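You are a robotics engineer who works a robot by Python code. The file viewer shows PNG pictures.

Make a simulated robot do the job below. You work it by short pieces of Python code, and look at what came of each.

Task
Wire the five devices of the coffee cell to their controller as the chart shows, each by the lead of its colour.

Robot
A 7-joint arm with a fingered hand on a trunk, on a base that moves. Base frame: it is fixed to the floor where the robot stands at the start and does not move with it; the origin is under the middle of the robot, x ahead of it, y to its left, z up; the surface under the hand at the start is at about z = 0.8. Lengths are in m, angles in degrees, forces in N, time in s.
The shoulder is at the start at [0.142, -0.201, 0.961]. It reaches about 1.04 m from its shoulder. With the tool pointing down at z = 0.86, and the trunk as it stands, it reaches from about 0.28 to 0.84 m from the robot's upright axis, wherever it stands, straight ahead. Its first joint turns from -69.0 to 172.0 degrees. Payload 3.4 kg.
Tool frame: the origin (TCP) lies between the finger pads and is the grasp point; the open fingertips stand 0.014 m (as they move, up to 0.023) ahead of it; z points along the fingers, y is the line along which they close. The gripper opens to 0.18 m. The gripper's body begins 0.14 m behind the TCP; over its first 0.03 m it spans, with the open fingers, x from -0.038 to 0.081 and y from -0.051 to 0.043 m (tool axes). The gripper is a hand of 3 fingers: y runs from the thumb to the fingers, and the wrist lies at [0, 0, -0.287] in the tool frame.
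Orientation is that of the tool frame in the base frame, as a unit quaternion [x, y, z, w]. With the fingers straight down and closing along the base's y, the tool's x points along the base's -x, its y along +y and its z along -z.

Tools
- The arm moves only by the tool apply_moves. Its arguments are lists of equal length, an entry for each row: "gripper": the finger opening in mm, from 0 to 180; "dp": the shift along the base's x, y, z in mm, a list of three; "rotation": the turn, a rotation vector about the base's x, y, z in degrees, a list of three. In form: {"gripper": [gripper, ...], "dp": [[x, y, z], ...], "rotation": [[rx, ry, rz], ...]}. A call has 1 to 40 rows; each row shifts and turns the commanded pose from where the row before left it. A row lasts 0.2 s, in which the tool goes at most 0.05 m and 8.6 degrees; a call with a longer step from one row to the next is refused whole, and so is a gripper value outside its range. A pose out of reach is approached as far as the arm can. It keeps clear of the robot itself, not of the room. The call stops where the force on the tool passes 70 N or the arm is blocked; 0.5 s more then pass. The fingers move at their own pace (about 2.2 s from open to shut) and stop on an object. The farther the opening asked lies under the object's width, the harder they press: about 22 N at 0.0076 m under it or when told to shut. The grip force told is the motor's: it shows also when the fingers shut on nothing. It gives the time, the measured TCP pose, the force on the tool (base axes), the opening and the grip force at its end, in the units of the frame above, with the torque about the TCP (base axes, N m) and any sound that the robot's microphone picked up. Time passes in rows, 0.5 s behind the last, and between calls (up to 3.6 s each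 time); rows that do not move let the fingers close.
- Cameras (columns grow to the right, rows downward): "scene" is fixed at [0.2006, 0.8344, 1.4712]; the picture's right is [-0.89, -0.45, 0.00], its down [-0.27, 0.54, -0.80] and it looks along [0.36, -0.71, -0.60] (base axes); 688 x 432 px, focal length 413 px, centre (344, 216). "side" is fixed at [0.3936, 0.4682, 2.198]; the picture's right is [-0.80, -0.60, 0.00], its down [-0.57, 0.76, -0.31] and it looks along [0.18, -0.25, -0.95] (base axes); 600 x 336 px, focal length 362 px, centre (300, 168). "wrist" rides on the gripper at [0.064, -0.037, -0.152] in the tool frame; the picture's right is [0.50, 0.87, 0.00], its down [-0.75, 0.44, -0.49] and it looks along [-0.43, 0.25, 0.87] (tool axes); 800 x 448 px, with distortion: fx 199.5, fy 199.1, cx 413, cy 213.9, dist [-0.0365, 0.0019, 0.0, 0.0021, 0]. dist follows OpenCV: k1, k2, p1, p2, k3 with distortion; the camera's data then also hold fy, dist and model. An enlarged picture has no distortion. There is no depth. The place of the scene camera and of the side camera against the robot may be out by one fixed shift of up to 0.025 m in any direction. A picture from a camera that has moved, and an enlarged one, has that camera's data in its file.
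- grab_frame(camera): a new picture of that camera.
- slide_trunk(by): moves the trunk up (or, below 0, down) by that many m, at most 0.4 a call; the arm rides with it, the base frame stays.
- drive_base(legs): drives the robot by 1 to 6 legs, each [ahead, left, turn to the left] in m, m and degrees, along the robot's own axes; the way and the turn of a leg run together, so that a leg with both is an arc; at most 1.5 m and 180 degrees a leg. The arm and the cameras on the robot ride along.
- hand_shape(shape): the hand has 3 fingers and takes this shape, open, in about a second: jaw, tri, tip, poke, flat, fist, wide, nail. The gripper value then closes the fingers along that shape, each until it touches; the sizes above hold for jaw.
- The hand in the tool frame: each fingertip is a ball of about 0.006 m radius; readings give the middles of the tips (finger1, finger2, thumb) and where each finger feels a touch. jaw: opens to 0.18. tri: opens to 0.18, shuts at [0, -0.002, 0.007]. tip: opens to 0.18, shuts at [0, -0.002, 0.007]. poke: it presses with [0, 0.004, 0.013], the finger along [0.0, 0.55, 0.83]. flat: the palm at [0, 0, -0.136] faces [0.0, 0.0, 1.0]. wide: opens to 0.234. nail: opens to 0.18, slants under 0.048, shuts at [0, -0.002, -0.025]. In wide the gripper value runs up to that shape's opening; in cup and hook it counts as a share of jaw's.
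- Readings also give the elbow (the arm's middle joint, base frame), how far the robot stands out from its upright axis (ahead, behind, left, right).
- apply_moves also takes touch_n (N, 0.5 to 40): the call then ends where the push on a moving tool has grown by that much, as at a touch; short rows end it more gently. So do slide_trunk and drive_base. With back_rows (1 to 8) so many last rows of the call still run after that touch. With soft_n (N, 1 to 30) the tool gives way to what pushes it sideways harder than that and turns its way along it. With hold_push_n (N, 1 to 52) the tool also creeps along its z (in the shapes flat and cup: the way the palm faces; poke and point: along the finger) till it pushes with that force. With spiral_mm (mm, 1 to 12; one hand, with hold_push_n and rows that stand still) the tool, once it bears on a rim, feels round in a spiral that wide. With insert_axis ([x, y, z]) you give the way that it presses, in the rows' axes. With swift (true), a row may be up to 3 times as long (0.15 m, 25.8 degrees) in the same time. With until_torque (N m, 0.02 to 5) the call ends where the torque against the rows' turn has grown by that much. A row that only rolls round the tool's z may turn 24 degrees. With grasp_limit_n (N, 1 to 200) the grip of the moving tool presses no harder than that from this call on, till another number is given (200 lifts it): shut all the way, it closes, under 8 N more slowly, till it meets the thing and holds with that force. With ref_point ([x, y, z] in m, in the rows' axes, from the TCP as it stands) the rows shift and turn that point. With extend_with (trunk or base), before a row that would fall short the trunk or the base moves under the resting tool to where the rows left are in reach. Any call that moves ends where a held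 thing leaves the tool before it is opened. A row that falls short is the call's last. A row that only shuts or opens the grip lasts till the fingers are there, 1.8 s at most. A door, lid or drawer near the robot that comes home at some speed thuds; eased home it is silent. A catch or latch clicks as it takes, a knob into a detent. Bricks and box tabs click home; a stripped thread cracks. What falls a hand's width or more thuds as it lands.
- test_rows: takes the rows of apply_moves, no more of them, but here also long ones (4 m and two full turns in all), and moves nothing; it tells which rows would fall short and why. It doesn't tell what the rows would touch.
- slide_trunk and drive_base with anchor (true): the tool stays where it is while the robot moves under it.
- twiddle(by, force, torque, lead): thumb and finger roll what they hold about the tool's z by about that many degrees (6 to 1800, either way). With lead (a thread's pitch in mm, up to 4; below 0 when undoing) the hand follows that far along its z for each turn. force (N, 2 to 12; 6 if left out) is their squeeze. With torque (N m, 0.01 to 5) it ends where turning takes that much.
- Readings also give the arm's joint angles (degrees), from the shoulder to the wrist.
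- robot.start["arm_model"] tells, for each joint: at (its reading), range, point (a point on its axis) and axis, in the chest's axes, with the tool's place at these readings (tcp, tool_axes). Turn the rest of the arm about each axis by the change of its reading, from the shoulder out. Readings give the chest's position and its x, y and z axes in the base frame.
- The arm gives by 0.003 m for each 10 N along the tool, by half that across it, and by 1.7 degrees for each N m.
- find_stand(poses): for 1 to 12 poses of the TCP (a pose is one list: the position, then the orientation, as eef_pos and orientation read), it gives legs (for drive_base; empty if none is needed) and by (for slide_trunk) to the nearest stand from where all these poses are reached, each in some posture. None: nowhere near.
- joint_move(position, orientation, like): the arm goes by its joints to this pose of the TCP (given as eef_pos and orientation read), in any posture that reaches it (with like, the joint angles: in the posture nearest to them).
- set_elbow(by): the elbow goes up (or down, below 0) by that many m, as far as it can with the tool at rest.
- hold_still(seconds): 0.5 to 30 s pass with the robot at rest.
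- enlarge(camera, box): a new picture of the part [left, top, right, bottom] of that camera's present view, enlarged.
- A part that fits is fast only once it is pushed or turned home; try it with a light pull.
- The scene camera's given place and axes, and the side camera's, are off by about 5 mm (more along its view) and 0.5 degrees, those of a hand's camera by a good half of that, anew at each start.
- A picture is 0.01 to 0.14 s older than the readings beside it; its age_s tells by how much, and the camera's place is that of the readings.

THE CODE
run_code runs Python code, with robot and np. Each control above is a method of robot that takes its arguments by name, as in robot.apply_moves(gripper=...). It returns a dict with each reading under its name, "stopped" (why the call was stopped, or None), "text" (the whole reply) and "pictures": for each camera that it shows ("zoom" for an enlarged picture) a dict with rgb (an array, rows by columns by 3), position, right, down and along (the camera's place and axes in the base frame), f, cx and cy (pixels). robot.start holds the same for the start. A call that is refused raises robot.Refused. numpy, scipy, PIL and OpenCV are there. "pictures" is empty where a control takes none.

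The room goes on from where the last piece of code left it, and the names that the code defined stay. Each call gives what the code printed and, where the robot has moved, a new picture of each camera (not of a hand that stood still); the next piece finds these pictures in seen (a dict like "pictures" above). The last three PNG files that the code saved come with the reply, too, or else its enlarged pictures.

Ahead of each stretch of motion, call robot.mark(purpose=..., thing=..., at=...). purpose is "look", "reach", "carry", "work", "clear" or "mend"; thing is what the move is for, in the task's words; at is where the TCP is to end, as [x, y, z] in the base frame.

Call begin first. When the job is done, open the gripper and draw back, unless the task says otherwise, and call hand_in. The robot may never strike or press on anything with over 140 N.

Request:
begin()

```text
The code runs in /workdir/runs/start0.
clock: 0.0
eef_pos: [0.3762, -0.2829, 1.0642]
orientation: [0.0, 1.0, 0.001, -0.001]
ft_force: [-0.5, 0.6, -0.1]
moment: [0.01, 0.04, -0.02]
opening: 0.1801
grasp_force: 0.0
shape: jaw
fingertips: [[0.0834, 0.0475, 0.0063], [-0.0828, 0.0486, 0.0073], [0.0001, -0.0959, 0.0064]]
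joint angles: [41.8, 136.0, 16.9, 107.5, -34.7, 104.5, 115.0]
elbow: [0.0855, -0.463, 1.2364]
trunk travel left (down, up): [-0.075, 0.467]
robot x, y, heading: [0.0035, -0.0004, -0.2]
stands out: [0.469, 0.256, 0.237, 0.553]
chest position: [0.1271, -0.0046, 0.968]
chest axes: [[0.9096, 0.002, -0.4155], [0.0, 1.0, 0.0048], [0.4155, -0.0043, 0.9096]]
at 0 s; pictures: scene, wrist, side
```

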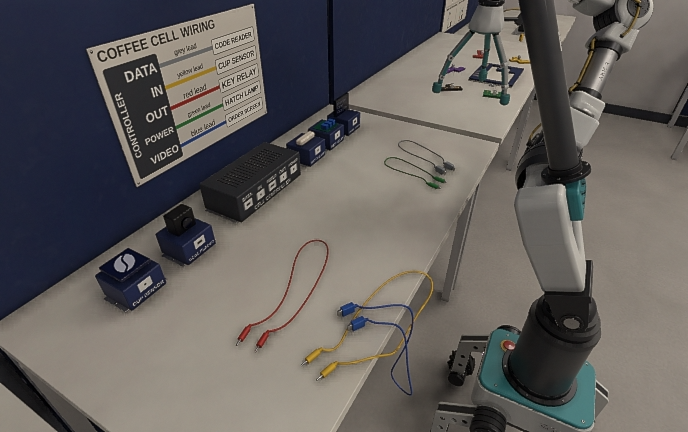

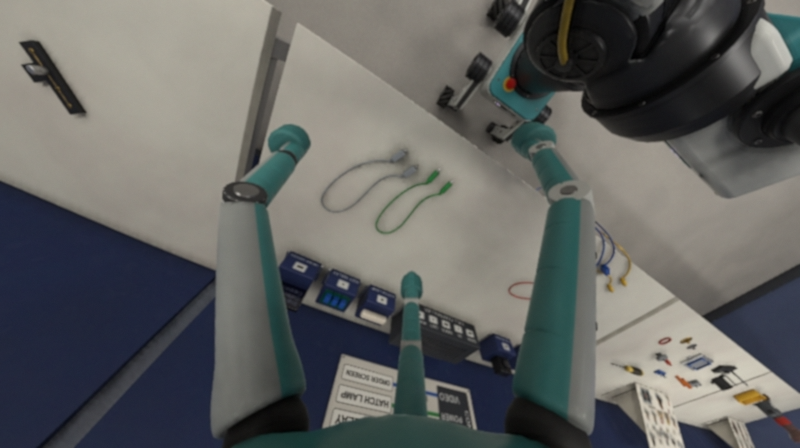

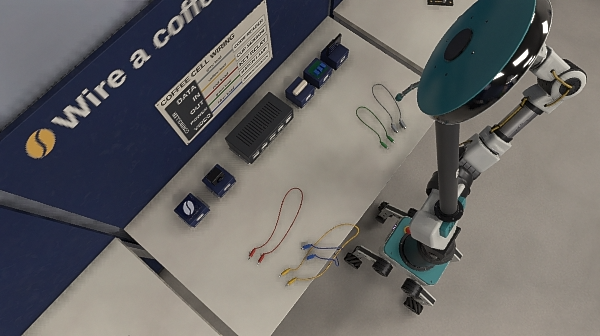

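```python
import numpy as np, os
from PIL import Image
print(robot.start.keys())
print(robot.start.get("arm_model"))
for k,v in robot.start['pictures'].items():
    print(k,{a:b for a,b in v.items() if a!='rgb'})
def save(p,name):
    Image.fromarray(p['rgb']).save(name)
r=robot.enlarge(camera='scene',box=[80,0,280,190]); print(r['text']); save(r['pictures']['zoom'],'z1.png')
r=robot.enlarge(camera='scene',box=[195,135,310,225]); save(r['pictures']['zoom'],'z2.png')
r=robot.enlarge(camera='scene',box=[275,85,380,175]); save(r['pictures']['zoom'],'z3.png')
```

```text
dict_keys(['stopped', 'text', 'clock', 'eef_pos', 'orientation', 'ft_force', 'moment', 'opening', 'grasp_force', 'shape', 'fingertips', 'joint angles', 'elbow', 'trunk travel left (down, up)', 'robot x, y, heading', 'stands out', 'chest position', 'chest axes', 'pictures', 'arm_model'])
{'at': [41.82, 135.95, 16.88, 107.48, -34.72, 104.54, 114.97], 'range': [[-66.0, 170.0], [-23.0, 147.0], [-147.0, 147.0], [2.0, 144.0], [-164.0, 164.0], [-115.0, 115.0], [-172.0, 172.0]], 'point': [[0.0161, -0.1215, 0.0], [0.0159, -0.1964, 0.0004], [-0.0398, -0.2763, 0.0623], [-0.1513, -0.4559, 0.2323], [-0.0816, -0.4285, 0.3237], [0.061, -0.2695, 0.4545], [0.084, -0.27, 0.4046]], 'axis': [[-0.002, -1.0, 0.0043], [-0.7428, -0.0014, -0.6695], [-0.4826, -0.692, 0.5369], [-0.6598, 0.6904, 0.2968], [0.6944, 0.4091, 0.592], [-0.3787, 0.9073, -0.1828], [0.418, -0.0086, -0.9084]], 'slides': [False, False, False, False, False, False, False], 'tcp': [0.1811, -0.272, 0.1936], 'tool_axes': [[-0.9085, 0.0019, -0.418], [0.0053, 1.0, -0.007], [0.418, -0.0086, -0.9084]]}
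scene {'position': array([0.2006, 0.8344, 1.4712]), 'right': array([-0.8924, -0.4513,  0.    ]), 'down': array([-0.2708,  0.5355, -0.8   ]), 'along': array([ 0.3611, -0.7138, -0.6001]), 'f': 412.6, 'cx': 344.0, 'cy': 216.0, 'age_s': 0.09}
wrist {'position': array([ 0.3125, -0.32  ,  1.216 ]), 'right': array([-4.980e-01,  8.672e-01,  4.000e-04]), 'down': array([0.7553, 0.4335, 0.4914]), 'along': array([ 0.426 ,  0.2451, -0.8709]), 'f': 199.5, 'cx': 413.0, 'cy': 213.9, 'fy': 199.1, 'dist': array([-0.0365,  0.0019,  0.    ,  0.0021,  0.    ]), 'model': 'radial', 'age_s': 0.123}
side {'position': array([0.3936, 0.4682, 2.198 ]), 'right': array([-0.8003, -0.5996,  0.    ]), 'down': array([-0.5706,  0.7616, -0.3073]), 'along': array([ 0.1843, -0.246 , -0.9516]), 'f': 361.8, 'cx': 300.0, 'cy': 168.0, 'age_s': 0.118}
2.27 times; it has an f, cx and cy of its own
at 0 s; pictures: z1.png, z2.png, z3.png
```

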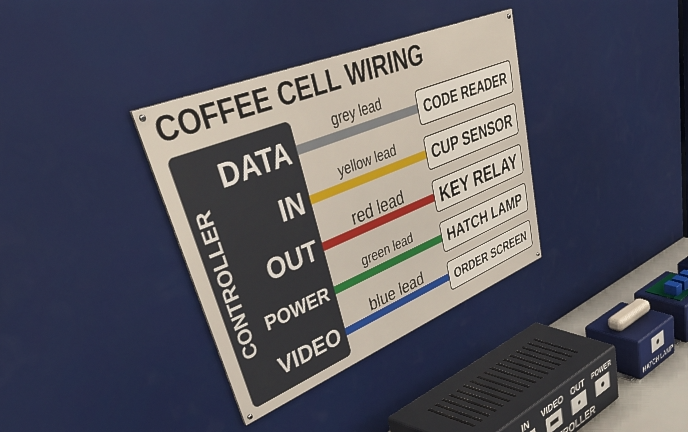

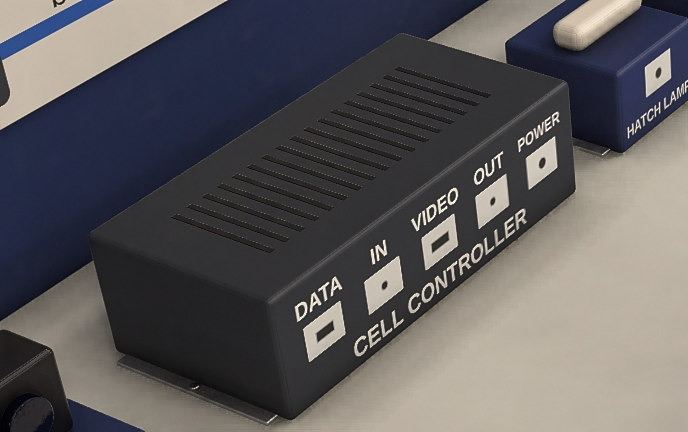

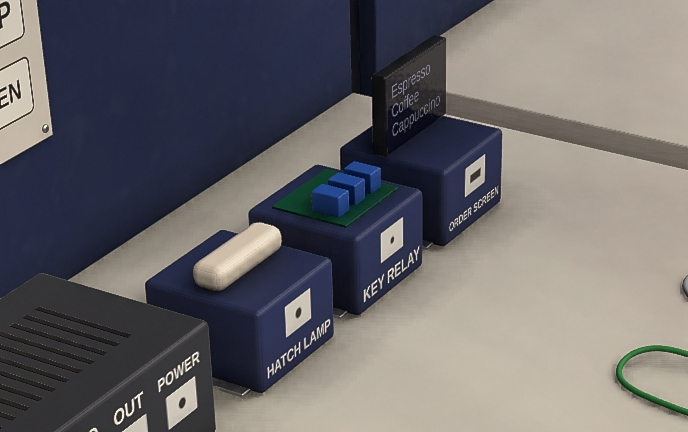

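```python
Z={}
def zoom(cam,box,name=None):
    r=robot.enlarge(camera=cam,box=[int(b) for b in box]); p=r['pictures']['zoom']
    if name: save(p,name+'.png'); Z[name]=p
    return p
zoom('scene',[90,200,230,315],'a1')
zoom('scene',[225,290,385,395],'a2')
zoom('scene',[375,130,475,200],'a3')
```

```text
at 0 s; pictures: a1.png, a2.png, a3.png
```

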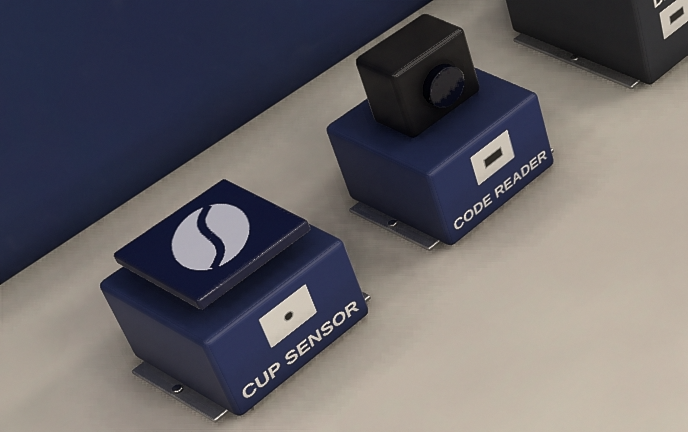

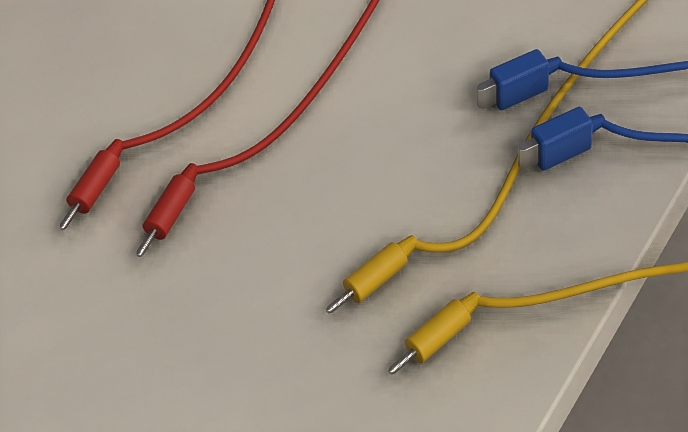

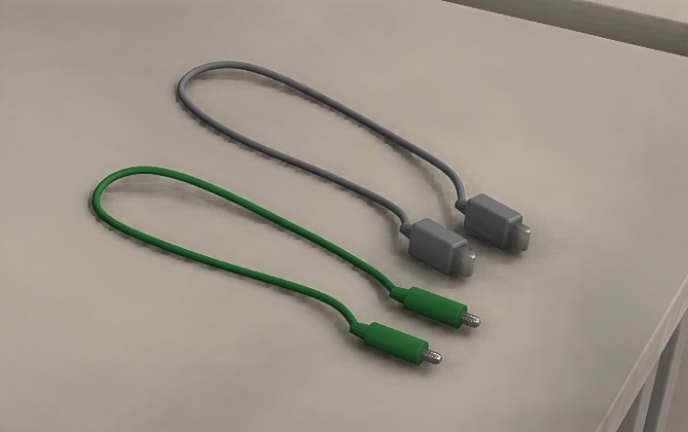

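```python
zoom('side',[230,175,380,295],'b1')
zoom('side',[345,70,425,155],'b2')
zoom('wrist',[300,130,480,250],'b3')
```

```text
at 0 s; pictures: b1.png, b2.png, b3.png
```

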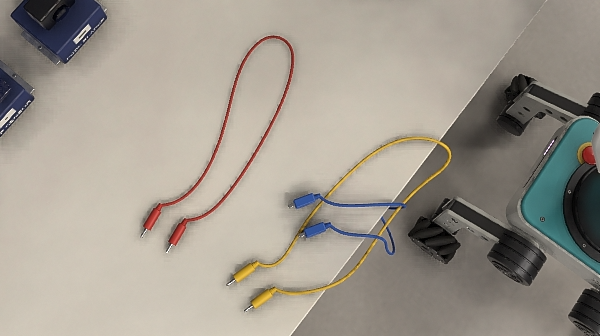

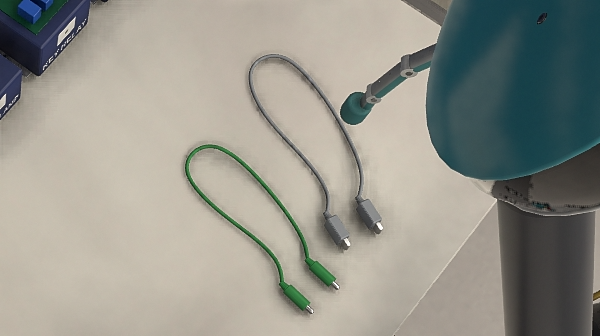

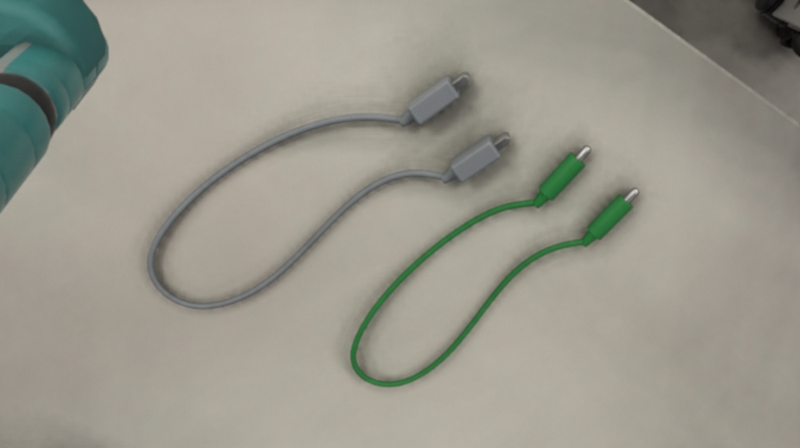

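```python
import cv2
from scipy.spatial.transform import Rotation as R
from scipy.optimize import least_squares
S0=robot.start['pictures']
def ray(p,u,v):
    if p.get('dist') is not None and np.any(np.array(p.get('dist'))!=0):
        K=np.array([[p['f'],0,p['cx']],[0,p.get('fy',p['f']),p['cy']],[0,0,1]])
        x,y=cv2.undistortPointsIter(np.array([[[u,v]]],float),K,np.array(p['dist'],float),None,None,(cv2.TERM_CRITERIA_COUNT|cv2.TERM_CRITERIA_EPS,100,1e-9))[0,0]
    else:
        x=(u-p['cx'])/p['f']; y=(v-p['cy'])/p.get('fy',p['f'])
    d=np.array(p['right'])*x+np.array(p['down'])*y+np.array(p['along'])
    return np.array(p['position'],float),d/np.linalg.norm(d)
def proj(p,X):
    X=np.atleast_2d(X)-np.array(p['position'])
    c=np.stack([X@np.array(p['right']),X@np.array(p['down']),X@np.array(p['along'])],1)
    x=c[:,0]/c[:,2]; y=c[:,1]/c[:,2]
    if p.get('dist') is not None:
        k1,k2,p1,p2,k3=p['dist']; r2=x*x+y*y; s=1+k1*r2+k2*r2**2+k3*r2**3
        x,y=x*s+2*p1*x*y+p2*(r2+2*x*x), y*s+p1*(r2+2*y*y)+2*p2*x*y
    return np.stack([p['f']*x+p['cx'],p.get('fy',p['f'])*y+p['cy']],1).squeeze()
def onz(p,u,v,z):
    o,d=ray(p,u,v); return o+d*(z-o[2])/d[2]
def onx(p,u,v,x):
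    o,d=ray(p,u,v); return o+d*(x-o[0])/d[0]
def tri(*obs):
    A=np.zeros((3,3));b=np.zeros(3);rs=[]
    for p,u,v in obs:
        o,d=ray(p,u,v);M=np.eye(3)-np.outer(d,d);A+=M;b+=M@o;rs.append((o,M))
    X=np.linalg.solve(A,b)
    return X,[float(np.round(np.linalg.norm(M@(X-o))*1000,1)) for o,M in rs]
np.set_printoptions(precision=4,suppress=True)
p=zoom('side',[215,85,315,170],'c1'); print({a:b for a,b in p.items() if a!='rgb'})
zoom('side',[275,30,365,115],'c2')
zoom('side',[160,150,260,235],'c3')
```

```text
{'position': array([0.3936, 0.4682, 2.198 ]), 'right': array([-0.8003, -0.5996,  0.    ]), 'down': array([-0.5706,  0.7616, -0.3073]), 'along': array([ 0.1843, -0.246 , -0.9516]), 'f': 1430.1, 'cx': 438.4, 'cy': 328.1, 'age_s': 0.118}
at 0 s; pictures: c1.png, c2.png, c3.png
```

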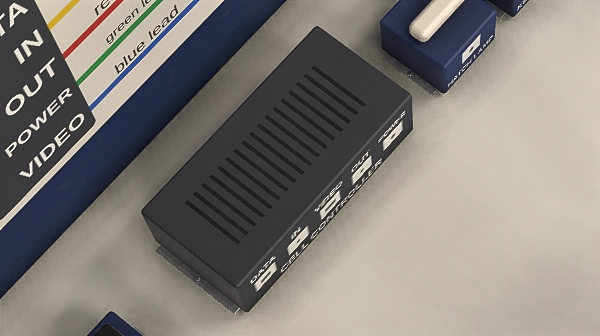

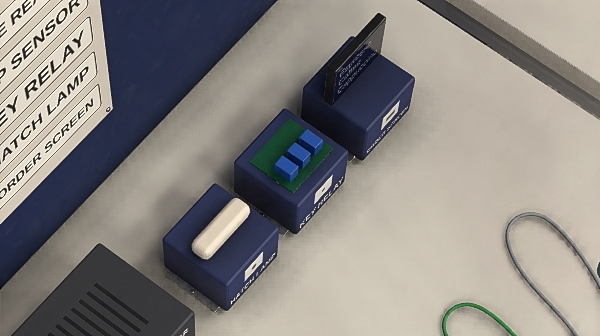

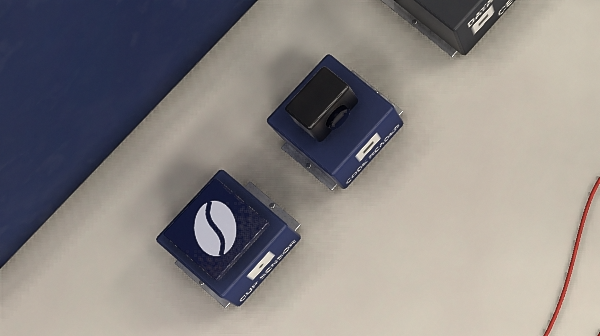

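```python
p=zoom('wrist',[270,240,410,330],'d1'); print({a:b for a,b in p.items() if a!='rgb'})
zoom('wrist',[400,290,540,380],'d2')
zoom('scene',[410,0,560,115],'d3')
```

```text
{'position': array([ 0.3125, -0.32  ,  1.216 ]), 'right': array([-0.498 ,  0.8672,  0.0004]), 'down': array([0.7553, 0.4335, 0.4914]), 'along': array([ 0.426 ,  0.2451, -0.8709]), 'f': 946.2, 'cx': 759.5, 'cy': -124.2, 'age_s': 0.123}
at 0 s; pictures: d1.png, d2.png, d3.png
```

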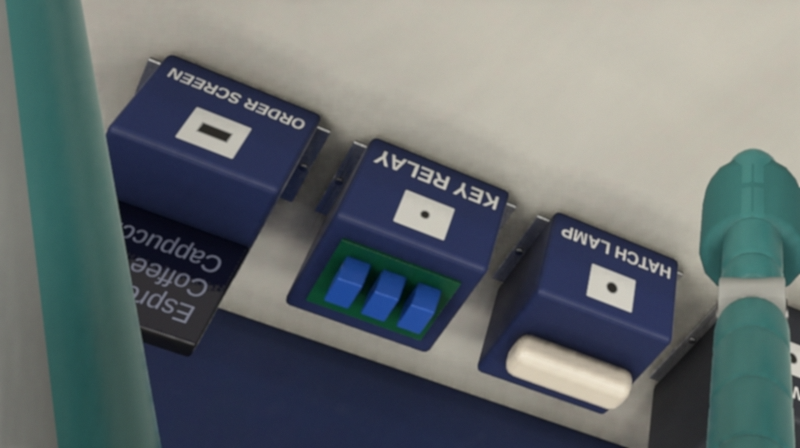

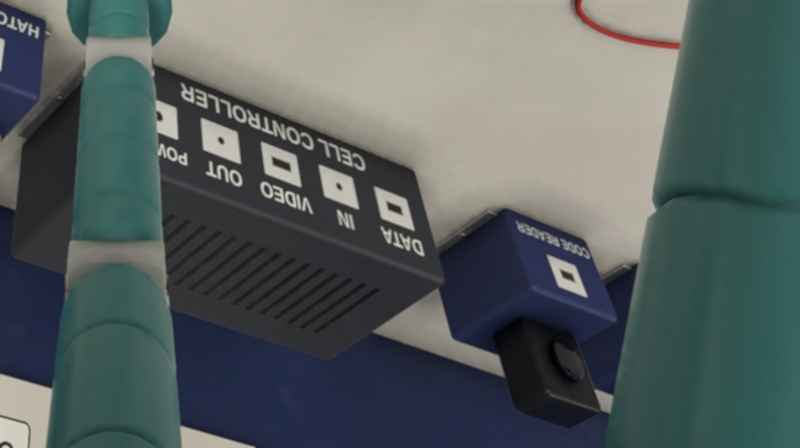

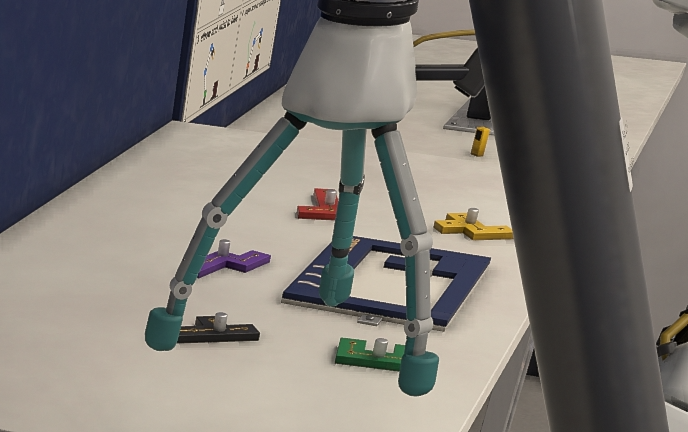

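```python
a2=Z['a2'];a3=Z['a3'];b1=Z['b1'];b2=Z['b2'];b3=Z['b3']
z2=zoom('scene',[195,135,310,225]);z3=zoom('scene',[275,85,380,175]);Z['z2']=z2;Z['z3']=z3
socks={
'DATA':[('z2',325,331),('c1',266,276),('d2',394,208)],
'IN':[('z2',384,285),('c1',298,242),('d2',339,186)],
'VIDEO':[('z2',440,241),('c1',330,207),('d2',281,164)],
'OUT':[('z2',492,201),('c1',361,172),('d2',220,141)],
'POWER':[('z2',542,163),('c1',393,137),('d2',159,117)],
'LAMP':[('z3',298,312),('c2',254,266),('d1',612,287)],
'RELAY':[('z3',392,239),('c2',323,189),('d1',425,214)],
'SCREEN':[('z3',475,175),('c2',390,114),('d1',214,132)],
'CODE':[('a1',493,157),('c3',368,147),('d2',568,276)],
'CUP':[('a1',288,316),('c3',261,265)]}
for k,v in socks.items():
    o=[(Z[n],u,w) for n,u,w in v]
    print(k,tri(*o[:2]), tri(*o) if len(o)>2 else '')
zoom('scene',[425,65,515,115],'e1')
zoom('wrist',[250,100,570,310],'e2')
```

```text
DATA (array([0.8158, 0.1774, 0.8615]), [7.7, 7.7]) (array([0.8129, 0.1766, 0.8502]), [10.3, 12.8, 16.3])
IN (array([0.8116, 0.1306, 0.8644]), [8.2, 8.2]) (array([0.8103, 0.1277, 0.8502]), [11.3, 12.9, 16.0])
VIDEO (array([0.8083, 0.0822, 0.8664]), [8.6, 8.6]) (array([0.808 , 0.0778, 0.8509]), [11.9, 13.0, 15.7])
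OUT (array([0.8062, 0.0332, 0.8666]), [9.1, 9.1]) (array([0.8064, 0.028 , 0.8508]), [12.1, 13.3, 15.2])
POWER (array([ 0.8039, -0.0172,  0.8664]), [9.1, 9.1]) (array([ 0.8034, -0.0218,  0.8517]), [11.8, 13.4, 15.4])
LAMP (array([ 0.7984, -0.1462,  0.8681]), [10.0, 10.0]) (array([ 0.7982, -0.1526,  0.8522]), [12.8, 14.3, 16.0])
RELAY (array([ 0.7923, -0.263 ,  0.8705]), [11.2, 11.2]) (array([ 0.793 , -0.2723,  0.8529]), [14.1, 15.3, 15.9])
SCREEN (array([ 0.787 , -0.3813,  0.8714]), [12.1, 12.1]) (array([ 0.7882, -0.3925,  0.8532]), [14.8, 16.0, 15.7])
CODE (array([0.8243, 0.3462, 0.8593]), [6.7, 6.7]) (array([0.82  , 0.347 , 0.8496]), [9.6, 12.3, 16.7])
CUP (array([0.833 , 0.4948, 0.8556]), [5.4, 5.4])
at 0 s; pictures: e1.png, e2.png
```

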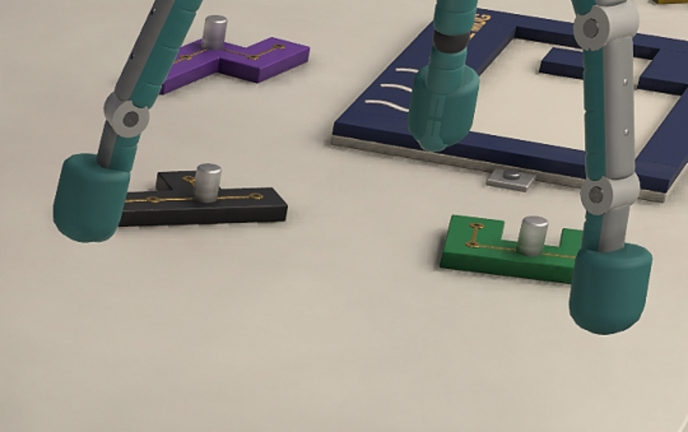

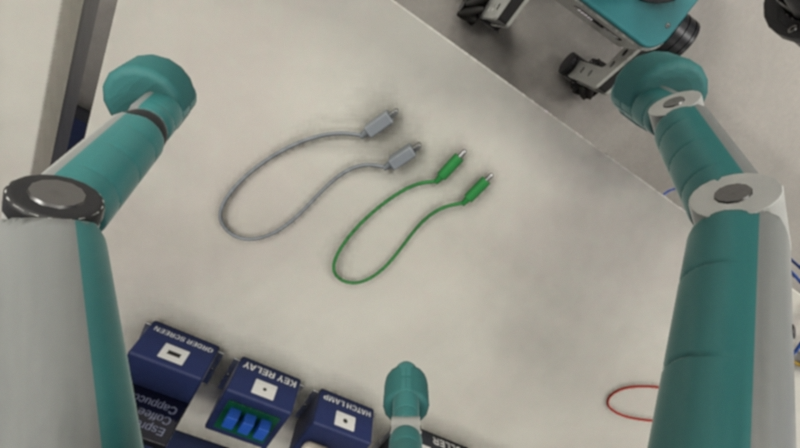

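```python
zoom('scene',[228,315,288,355],'f1')
zoom('scene',[295,340,355,385],'f2')
zoom('scene',[325,295,385,337],'f3')
for n in ['f1','f2','f3']: print(Z[n]['f'])
```

```text
4456.6
3961.4
4244.4
at 0 s; pictures: f1.png, f2.png, f3.png
```

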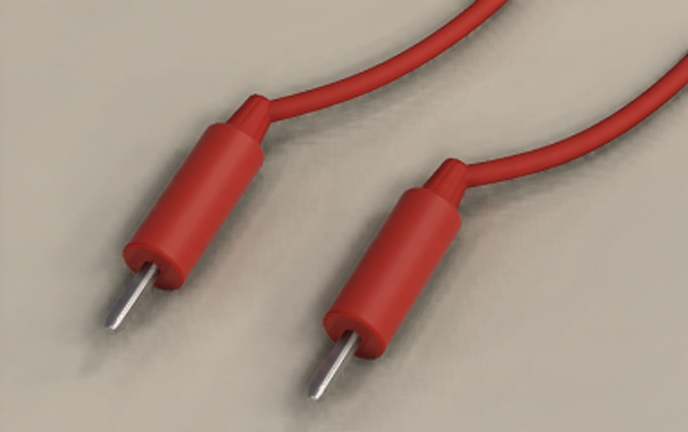

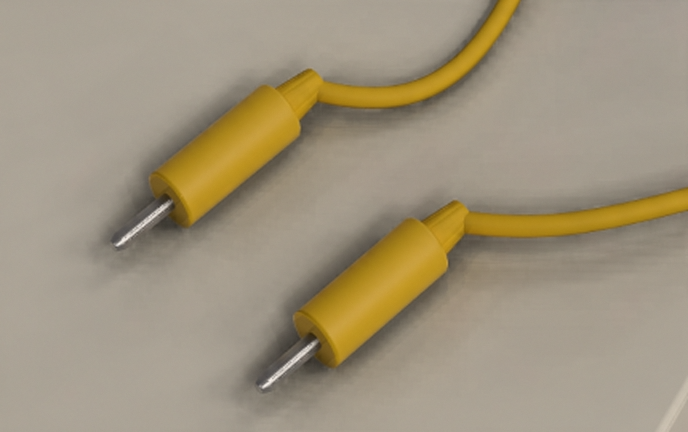

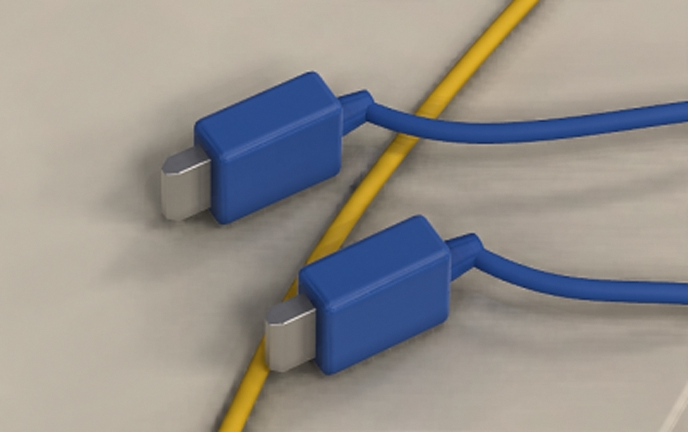

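```python
zoom('side',[240,238,290,268],'g1')
zoom('side',[272,238,342,292],'g2')
zoom('side',[372,115,422,152],'g3')
for n in ['g1','g2','g3']: print(Z[n]['f'])
```

```text
4051.9
2251.1
3285.3
at 0 s; pictures: g1.png, g2.png, g3.png
```

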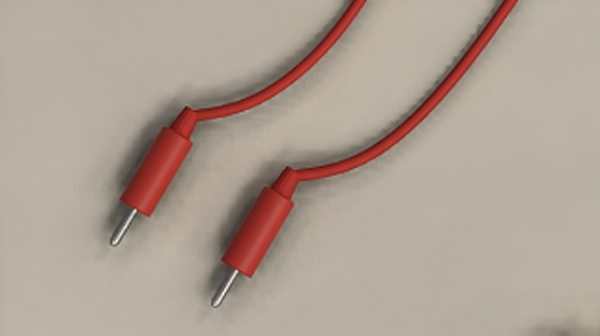

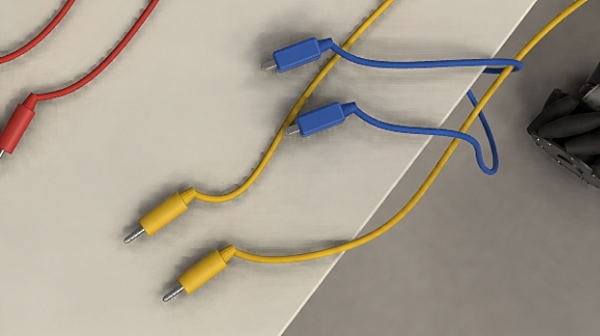

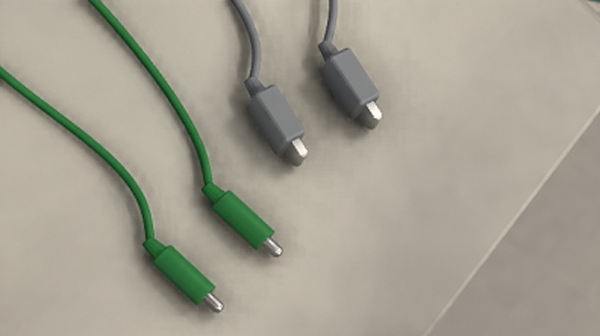

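```python
zoom('scene',[415,155,470,192],'h1')
zoom('wrist',[380,145,465,200],'h2')
zoom('wrist',[570,210,670,300],'h3')
for n in ['h1','h2','h3']: print(Z[n]['f'])
```

```text
4817.9
1609.5
929.9
at 0 s; pictures: h1.png, h2.png, h3.png
```

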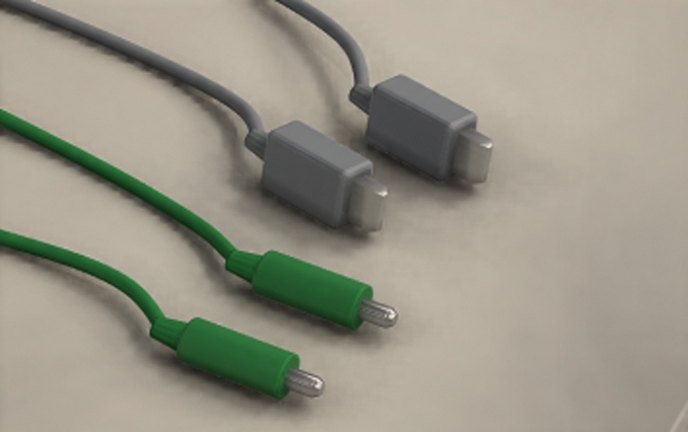

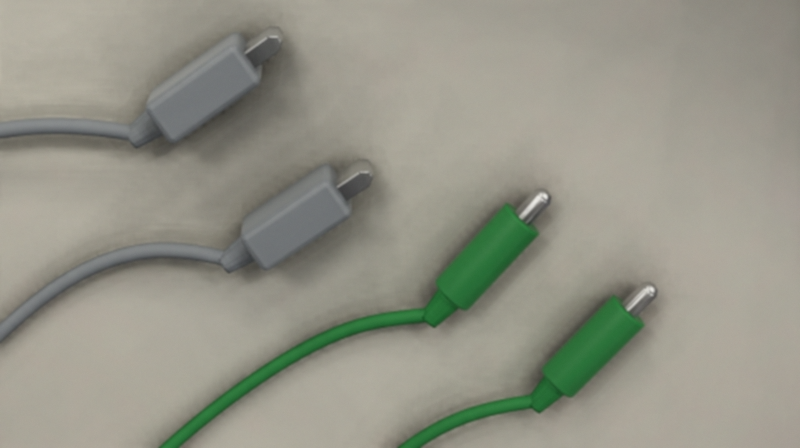

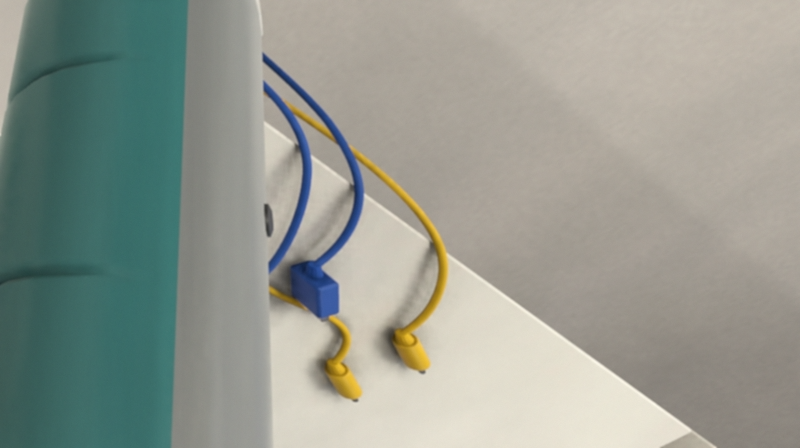

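```python
zoom('scene',[335,262,445,402],'i1')
zoom('side',[318,232,358,272],'i2')
zoom('scene',[375,295,435,365],'i3')
```

```text
at 0 s; pictures: i1.png, i2.png, i3.png
```

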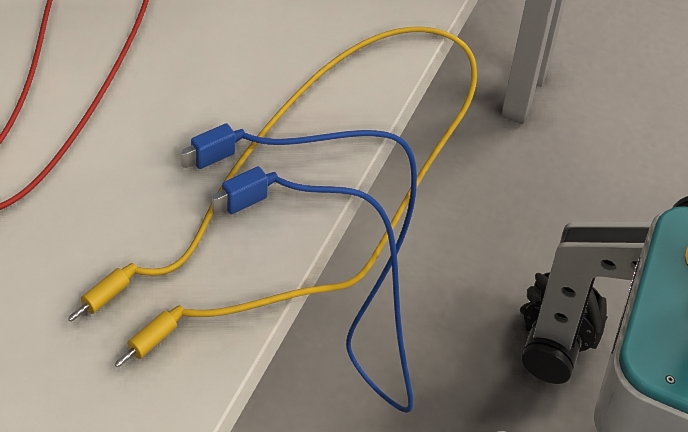

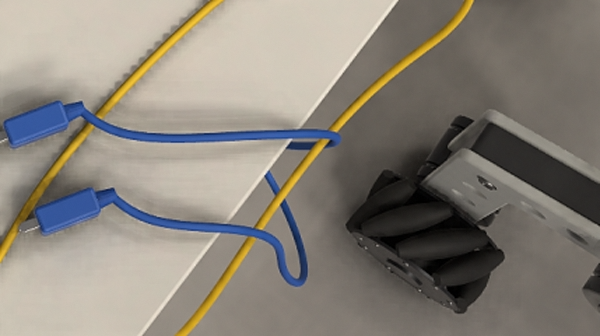

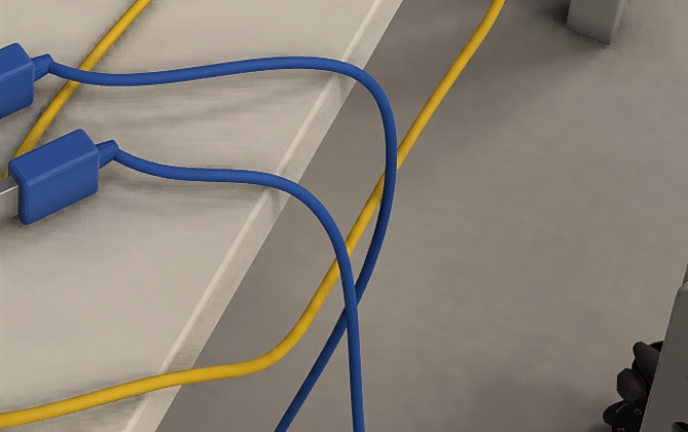

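```python
zoom('side',[145,0,305,150],'j1')
zoom('wrist',[320,340,490,448],'j2')
zoom('side',[380,75,430,110],'j3')
```

```text
at 0 s; pictures: j1.png, j2.png, j3.png
```

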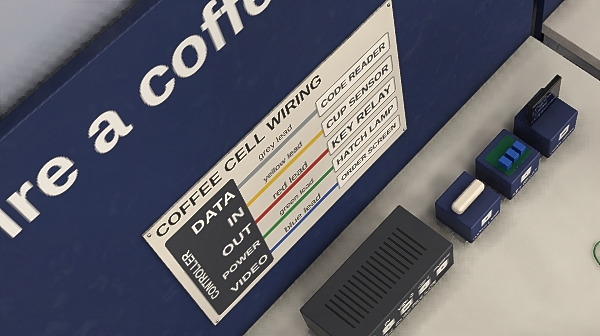

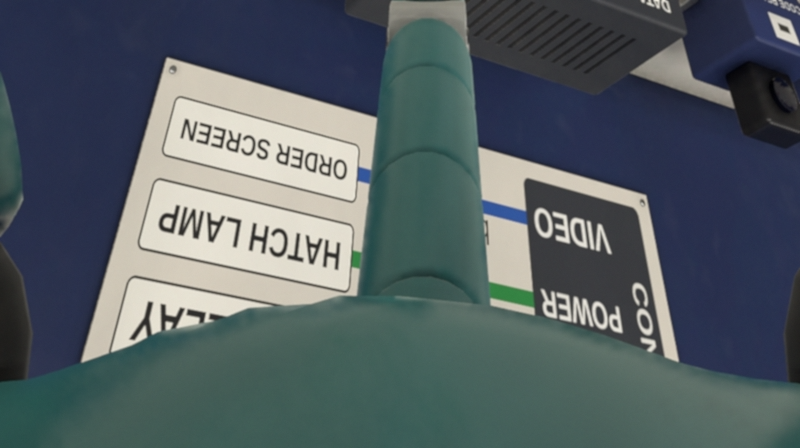

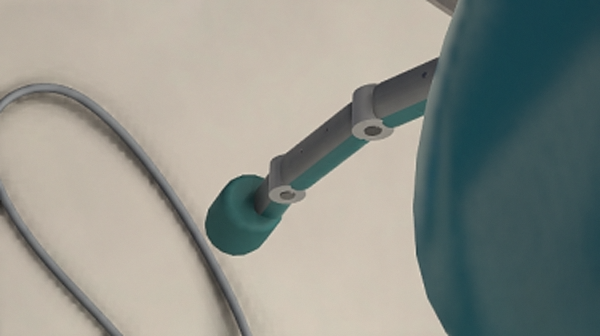

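```python
Z['z1']=zoom('scene',[80,0,280,190])
camof={}
for n in Z:
    pos=Z[n]['position']
    camof[n]='scene' if abs(pos[1]-0.8344)<1e-3 else ('side' if abs(pos[2]-2.198)<1e-3 else 'wrist')
OBS={k:list(v) for k,v in socks.items()}
OBS.update({
'G1c':[('h1',251,136),('g3',252,81),('h2',226,265)],
'G2c':[('h1',355,93),('g3',326,46),('h2',134,139)],
'N1t':[('h1',398,318),('g3',281,254),('h2',547,192)],
'N1c':[('h1',231,262),('g3',208,187),('h2',430,322)],
'N2t':[('h1',324,387),('g3',221,309),('h2',654,287)],
'N2c':[('h1',157,329),('g3',149,242),('h2',537,408)],
'R1t':[('f1',111,327),('g1',113,244)],'R1c':[('f1',260,103),('g1',191,110)],
'R2t':[('f1',313,398),('g1',214,305)],'R2c':[('f1',455,167),('g1',292,170)],
'Y1t':[('f2',113,246),('g2',125,241),('h3',356,401)],'Y1c':[('f2',313,78),('g2',193,191)],
'Y2t':[('f2',259,388),('g2',164,299),('h3',423,372)],'Y2c':[('f2',458,209),('g2',231,250)],
'B1c':[('f3',369,100),('g2',330,42)],'B2c':[('f3',476,243),('g2',354,106)],
'chTL':[('z1',143,118),('j1',149,235)],'chTR':[('z1',509,16),('j1',387,5)],
'chBL':[('z1',250,416),('j1',216,319),('j2',642,202)],'chBR':[('z1',538,254),('j1',404,129),('j2',173,69)],
})
def corr(p,c):
    q=dict(p); Rc=np.stack([p['right'],p['down'],p['along']],1)
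    U,_,Vt=np.linalg.svd(Rc); Rc=U@Vt
    R2=Rc@R.from_rotvec(c[3:]).as_matrix()
    q['position']=np.array(p['position'])+Rc@c[:3]; q['right'],q['down'],q['along']=R2.T
    return q
st=robot.start
Rt=R.from_quat(st['orientation']).as_matrix(); tips0=np.array(st['eef_pos'])+np.array(st['fingertips'])@Rt.T
print(tips0)
for n in ['e1','j3','e2']: print(n,proj(Z[n],tips0))
KNOWN=[('e1',90,222,tips0[1],0.003),('e1',609,313,tips0[0],0.003),('e1',438,132,tips0[2],0.003),('j3',232,226,tips0[1],0.003)]
CAL={k:np.zeros(6) for k in ['scene','side','wrist']}
PTS={}
def BA(verbose=True):
    names=list(OBS)
    X0=[PTS[k] if k in PTS else tri(*[(corr(Z[n],CAL[camof[n]]),u,v) for n,u,v in OBS[k]])[0] for k in names]
    x0=np.concatenate([CAL['scene'],CAL['side'],CAL['wrist'],np.zeros(3)]+X0)
    used=set(n for k in names for n,_,_ in OBS[k])|set(k[0] for k in KNOWN)
    def f(x):
        C={'scene':x[:6],'side':x[6:12],'wrist':x[12:18]}; sh=x[18:21]; r=[]
        P={n:corr(Z[n],C[camof[n]]) for n in used}
        for i,k in enumerate(names):
            X=x[21+3*i:24+3*i]
            for n,u,v in OBS[k]:
                d=np.linalg.norm(X-P[n]['position']); sig=np.hypot(1.2,0.0004*P[n]['f']/d)
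                r+=list((proj(P[n],X)-[u,v])/sig)
        for n,u,v,X,s in KNOWN:
            d=np.linalg.norm(X-P[n]['position']); r+=list((proj(P[n],X)-[u,v])/(s*P[n]['f']/d))
        for c in ['scene','side']:
            Rc=np.stack([S0[c]['right'],S0[c]['down'],S0[c]['along']],1)
            r+=list((C[c][:3]-Rc.T@sh)/np.array([.004,.004,.008]))+list(C[c][3:]/np.radians(.5))
        r+=list(C['wrist'][:3]/np.array([.002,.002,.004]))+list(C['wrist'][3:]/np.radians(.3))+list(sh/.015)
        # sockets all at one height per group, same-kind plug points at one height
        idx={k:i for i,k in enumerate(names)}; z=lambda k:x[21+3*idx[k]+2]
        for a,b in [('DATA','POWER'),('IN','OUT'),('R1c','Y2c'),('R1c','N1c'),('R2c','N2c')]:
            r.append((z(a)-z(b))/0.001)
        return np.array(r)
    s=least_squares(f,x0,loss='soft_l1',x_scale=0.01)
    x=s.x
    CAL['scene'],CAL['side'],CAL['wrist']=x[:6],x[6:12],x[12:18]
    for i,k in enumerate(names): PTS[k]=x[21+3*i:24+3*i]
    if verbose:
        print('cost',s.cost,'shift',x[18:21])
        for c in CAL: print(c,CAL[c][:3]*1000,np.degrees(CAL[c][3:]))
        for k in names: print(k,PTS[k],[float(np.round(np.linalg.norm(proj(corr(Z[n],CAL[camof[n]]),PTS[k])-[u,v]),1)) for n,u,v in OBS[k]])
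BA()
C=lambda n: corr(Z[n],CAL[camof[n]])
for n in ['e1','j3','e2']: print(n,proj(C(n),tips0))
```

```text
[[ 0.2928 -0.2354  1.0582]
 [ 0.459  -0.2343  1.0568]
 [ 0.3761 -0.3788  1.0576]]
e1 [[590.0853 371.8407]
 [ 99.4945 291.9279]
 [427.965  197.9242]]
j3 [[700.5289 533.8886]
 [300.1582 287.0544]
 [696.6845 126.6779]]
e2 [[635.255   91.44  ]
 [411.3221 371.1318]
 [184.9142  93.5681]]
cost 21.208693107292234 shift [-0.0164 -0.0059 -0.0087]
scene [13.8673  7.4053  8.1027] [-0.7401 -0.3942 -0.5955]
side [21.9387  9.7943  6.6463] [-0.3041 -0.0066 -0.0206]
wrist [ 0.9861 -1.3304  1.1529] [0.018  0.0235 0.1042]
DATA [0.799  0.1788 0.8391] [0.5, 0.7, 0.1]
IN [0.7968 0.1296 0.839 ] [0.4, 0.9, 0.4]
VIDEO [0.7948 0.0797 0.8393] [0.6, 1.6, 0.4]
OUT [0.7935 0.0299 0.839 ] [0.5, 1.8, 0.8]
POWER [ 0.7906 -0.0194  0.8395] [0.3, 0.5, 0.8]
LAMP [ 0.7858 -0.1498  0.8394] [0.3, 0.2, 0.4]
RELAY [ 0.7811 -0.2694  0.8395] [0.6, 0.7, 0.4]
SCREEN [ 0.7769 -0.3895  0.8392] [0.4, 0.8, 0.1]
CODE [0.8056 0.3487 0.8392] [0.2, 0.6, 0.3]
CUP [0.813  0.4977 0.8375] [0.0, 0.0]
G1c [ 0.4448 -0.2716  0.8105] [2.6, 1.5, 0.7]
G2c [ 0.4273 -0.3071  0.8099] [2.9, 2.0, 0.5]
N1t [ 0.3875 -0.2089  0.8074] [0.9, 1.1, 0.1]
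N1c [ 0.4325 -0.2163  0.8066] [1.0, 1.7, 1.0]
N2t [ 0.3947 -0.1701  0.8075] [1.3, 1.4, 0.2]
N2c [ 0.4392 -0.1776  0.8067] [0.9, 1.7, 1.4]
R1t [0.5739 0.5111 0.8063] [0.3, 0.3]
R1c [0.5803 0.4619 0.8068] [1.1, 0.7]
R2t [0.5349 0.5062 0.8061] [0.5, 0.4]
R2c [0.5413 0.4569 0.8064] [0.5, 0.4]
Y1t [0.4465 0.4909 0.8054] [0.7, 0.9, 0.1]
Y1c [0.4311 0.444  0.8074] [0.1, 0.1]
Y2t [0.4082 0.5027 0.8053] [1.0, 0.7, 0.4]
Y2c [0.3932 0.4563 0.8076] [1.4, 1.6]
B1c [0.4167 0.3255 0.8117] [1.1, 1.6]
B2c [0.3834 0.3474 0.8119] [0.8, 0.9]
chTL [1.0133 0.312  1.2196] [0.2, 0.3]
chTR [ 0.9926 -0.1708  1.2208] [0.5, 0.6]
chBL [1.0114 0.313  0.9153] [0.3, 1.9, 0.7]
chBR [ 0.9911 -0.1709  0.916 ] [0.4, 0.2, 0.2]
e1 [[595.3248 309.4432]
 [100.2382 225.581 ]
 [437.0147 134.5229]]
j3 [[647.7412 486.307 ]
 [246.7931 238.3716]
 [647.0355  77.3939]]
e2 [[633.7751  93.6616]
 [409.5744 374.3959]
 [180.03    96.5519]]
at 0 s; pictures: 036_zoom.png
```

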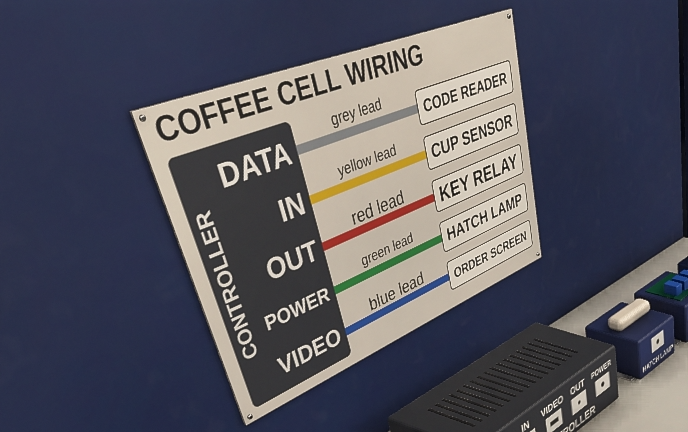

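```python
def ln(n,a,b,z): 
    A=onz(C(n),*a,z);B=onz(C(n),*b,z); return np.round(np.linalg.norm(A-B)*1000,1)
print('jack pin',ln('g1',(113,244),(137,209),.806),'body',ln('g1',(137,209),(177,134),.806),'cone',ln('g1',(177,134),(191,108),.806),'dia',ln('g1',(121,203),(151,217),.806))
print('barrel pin',ln('h2',(547,192),(523,218),.806),'body',ln('h2',(523,218),(450,298),.806),'dia',ln('h2',(508,203),(538,233),.806))
print('grey top len',ln('h2',(161,125),(251,62),.819),'thick',ln('h2',(151,106),(174,141),.819),'tongue',ln('h2',(250,60),(280,38),.817))
print('blue top len',ln('f3',(207,140),(329,88),.823),'thick',ln('f3',(198,121),(219,160),.823), 'tongue',ln('f3',(163,172),(207,152),.819))
for n,a,b in [('e1',(55,195),(125,205)),('e1',(572,280),(650,282)),('e1',(412,105),(477,100))]:
    print('pad px',np.linalg.norm(np.subtract(a,b)), np.linalg.norm(np.subtract(a,b))/Z[n]['f']*((tips0-C(n)['position'])@C(n)['along']))
# table edges
for uv in [(325,432),(430,262),(498,143),(361,112),(0,321)]:
    print(uv,onz(corr(S0['scene'],CAL['scene']),*uv,0.8))
zoom('wrist',[385,260,440,330],'k1')
zoom('wrist',[255,112,330,215],'k2')
zoom('scene',[490,60,520,110],'k3')
```

```text
jack pin 13.5 body 27.3 cone 9.6 dia 11.1
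barrel pin 9.0 body 28.4 dia 11.5
grey top len 26.9 thick 10.0 tongue 8.9
blue top len 26.7 thick 10.2 tongue 9.7
pad px 70.71067811865476 [0.0231 0.0245 0.026 ]
pad px 78.02563681252464 [0.0255 0.027  0.0287]
pad px 65.19202405202648 [0.0213 0.0225 0.024 ]
(325, 432) [0.3536 0.5688 0.8   ]
(430, 262) [0.3282 0.1262 0.8   ]
(498, 143) [ 0.306  -0.5427  0.8   ]
(361, 112) [ 0.8307 -0.5553  0.8   ]
(0, 321) [1.0239 0.6794 0.8   ]
at 0 s; pictures: k1.png, k2.png, k3.png
```

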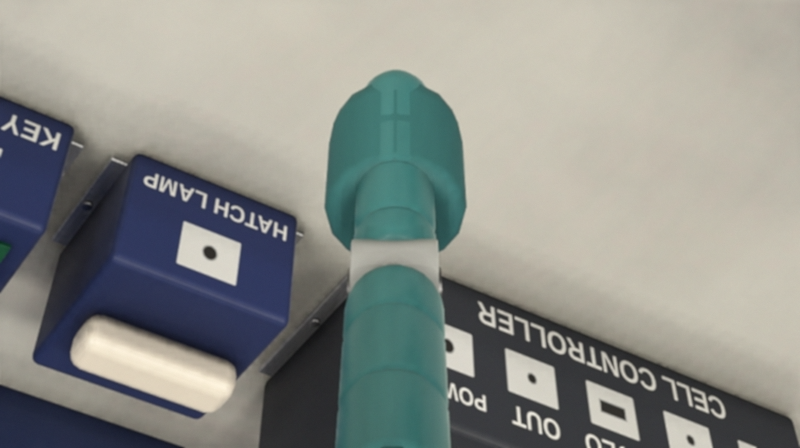

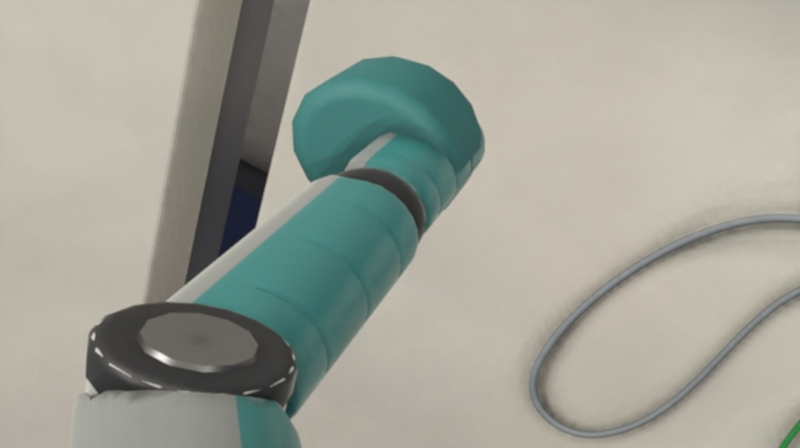

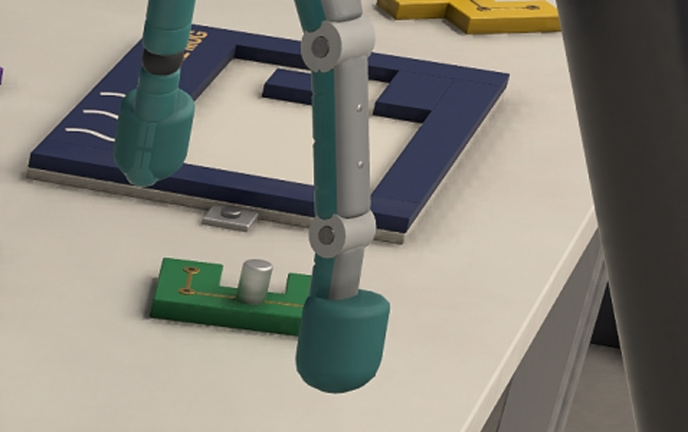

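```python
AM=robot.start['arm_model']
JAT=np.radians(AM['at']); JP=np.array(AM['point']); JA=np.array(AM['axis']); JA/=np.linalg.norm(JA,axis=1)[:,None]
JR=np.array(AM['range'])
print(np.array(AM['tool_axes']), np.array(st['chest axes'])@Rt)
def chest(s): 
    A=np.array(s['chest axes']).T; U,_,Vt=np.linalg.svd(A); return np.array(s['chest position']),U@Vt
TA=np.array(AM['tool_axes']).T; U,_,Vt=np.linalg.svd(TA); TA=U@Vt
def fk(qdeg,ch):
    q=np.radians(qdeg)-JAT; Rm=np.eye(3); t=np.zeros(3); pts=[]
    for i in range(7):
        pts.append(Rm@JP[i]+t)
        Ri=R.from_rotvec(JA[i]*q[i]).as_matrix()
        t=Rm@(JP[i]-Ri@JP[i])+t; Rm=Rm@Ri
    p=Rm@np.array(AM['tcp'])+t
    return ch[0]+ch[1]@p, ch[1]@Rm@TA, ch[0]+np.array(pts)@ch[1].T
ch0=chest(st)
print(fk(st['joint angles'],ch0))
def ik(p,Rm,q0,ch,w=0.0005):
    def f(q):
        a,b,_=fk(q,ch)
        m=(q-JR.mean(1))/((JR[:,1]-JR[:,0])/2)
        return np.r_[(a-p)*100,R.from_matrix(b@Rm.T).as_rotvec()*30,(q-q0)*w,0.05*m**5]
    s=least_squares(f,np.clip(q0,JR[:,0]+.1,JR[:,1]-.1),bounds=(JR[:,0],JR[:,1]))
    a,b,pts=fk(s.x,ch)
    return s.x,np.linalg.norm(a-p),pts
def penR(head,theta,third):
    # plug heading (deg), lean from vertical, which finger rides on top
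    h=np.radians(head);t=np.radians(theta)
    f=np.array([np.cos(h),np.sin(h),0]);up=np.array([0,0,1.])
    z=np.sin(t)*f-np.cos(t)*up; e=np.cos(t)*f+np.sin(t)*up   # e: toward third finger
    a={'thumb':-90,'f1':30,'f2':150}[third]; a=np.radians(a)
    n=np.cross(z,e)
    x=np.cos(a)*e-np.sin(a)*n; y=np.sin(a)*e+np.cos(a)*n
    return np.stack([x,y,z],1)
def head(a,b): d=PTS[a]-PTS[b]; return np.degrees(np.arctan2(d[1],d[0]))
for k in ['N1','N2','R1','R2','Y1','Y2']: print(k,head(k+'t',k+'c'))
q0=np.array(st['joint angles'])
for third in ['thumb','f1']:
    print(third)
    q=q0.copy()
    for nm,p,hd in [('green',[.42,-.19,.81],170),('mid',[.55,-.2,.88],85),('lamp',[.765,-.15,.84],-2),('data',[.78,.18,.84],-2),('code',[.78,.35,.84],-2),('red',[.56,.48,.81],97),('yel',[.42,.47,.81],72)]:
        q,e,pts=ik(np.array(p),penR(hd,50,third),q,ch0); print(nm,q.round(0),round(e,4),pts[3])
```

```text
[[-0.9085  0.0019 -0.418 ]
 [ 0.0053  1.     -0.007 ]
 [ 0.418  -0.0086 -0.9084]] [[-0.9104  0.0012  0.4137]
 [ 0.      1.     -0.0028]
 [-0.4137 -0.0025 -0.9104]]
(array([ 0.3723, -0.2768,  1.0675]), array([[-1.    ,  0.0022,  0.0029],
       [ 0.0022,  1.    , -0.0043],
       [-0.0029, -0.0043, -1.    ]]), array([[ 0.1417, -0.1261,  0.9607],
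       [ 0.1417, -0.201 ,  0.9608],
       [ 0.1168, -0.2812,  1.04  ],
       [ 0.086 , -0.4615,  1.2402],
       [ 0.1874, -0.4343,  1.2945],
       [ 0.3715, -0.2755,  1.3547],
       [ 0.3717, -0.2758,  1.2998]]))
N1 170.6179820484566
N2 170.44846804265038
R1 97.44375238071677
R2 97.39895172257411
Y1 71.91736312123744
Y2 72.05893293189953
thumb
green [-10. 147.  -6. 105. -13.  88. 172.] 0.0661 [ 0.3499 -0.4135  1.207 ]
mid [ 11. 147. -32. 144.  64.  45. 172.] 0.082 [ 0.2413 -0.4249  1.2592]
lamp [ -1. 147.  10. 125. 164.  16. 168.] 0.0613 [ 0.3095 -0.4057  1.2419]
data [-66. 147.  72. 122. 164.  64. 118.] 0.1263 [ 0.481  -0.385   0.9486]
code [-66. 147.  75. 119. 164.  47. 122.] 0.2235 [ 0.4814 -0.3845  0.9507]
red [-66. 147.  87. 126.  92. -22. 172.] 0.2434 [ 0.482  -0.3837  0.9571]
yel [-66. 147.  85. 130. 102. -17. 172.] 0.2366 [ 0.4819 -0.3837  0.956 ]
f1
green [-27. 137.  34. 101. -30.  98. 100.] 0.0 [ 0.386  -0.4521  1.1232]
mid [ 17. 125. -10. 114.  -4.  57. 139.] 0.0 [ 0.1991 -0.5212  1.1687]
lamp [-26. 135.  47. 131.  47. -62. 163.] 0.0 [ 0.3809 -0.4539  1.1279]
data [-59. 147.  82. 125.  38. -69. 158.] 0.1177 [ 0.48   -0.3839  0.9964]
code [-62. 147.  81. 124.  32. -56. 160.] 0.2294 [ 0.4813 -0.3839  0.9791]
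red [-66. 147.  84. 130.  69. -21.  75.] 0.2403 [ 0.4819 -0.3838  0.9552]
yel [-66. 147.  78. 142.  32. -29. 122.] 0.2366 [ 0.4816 -0.3842  0.9519]
at 0 s; pictures: none, as the robot has not moved
```

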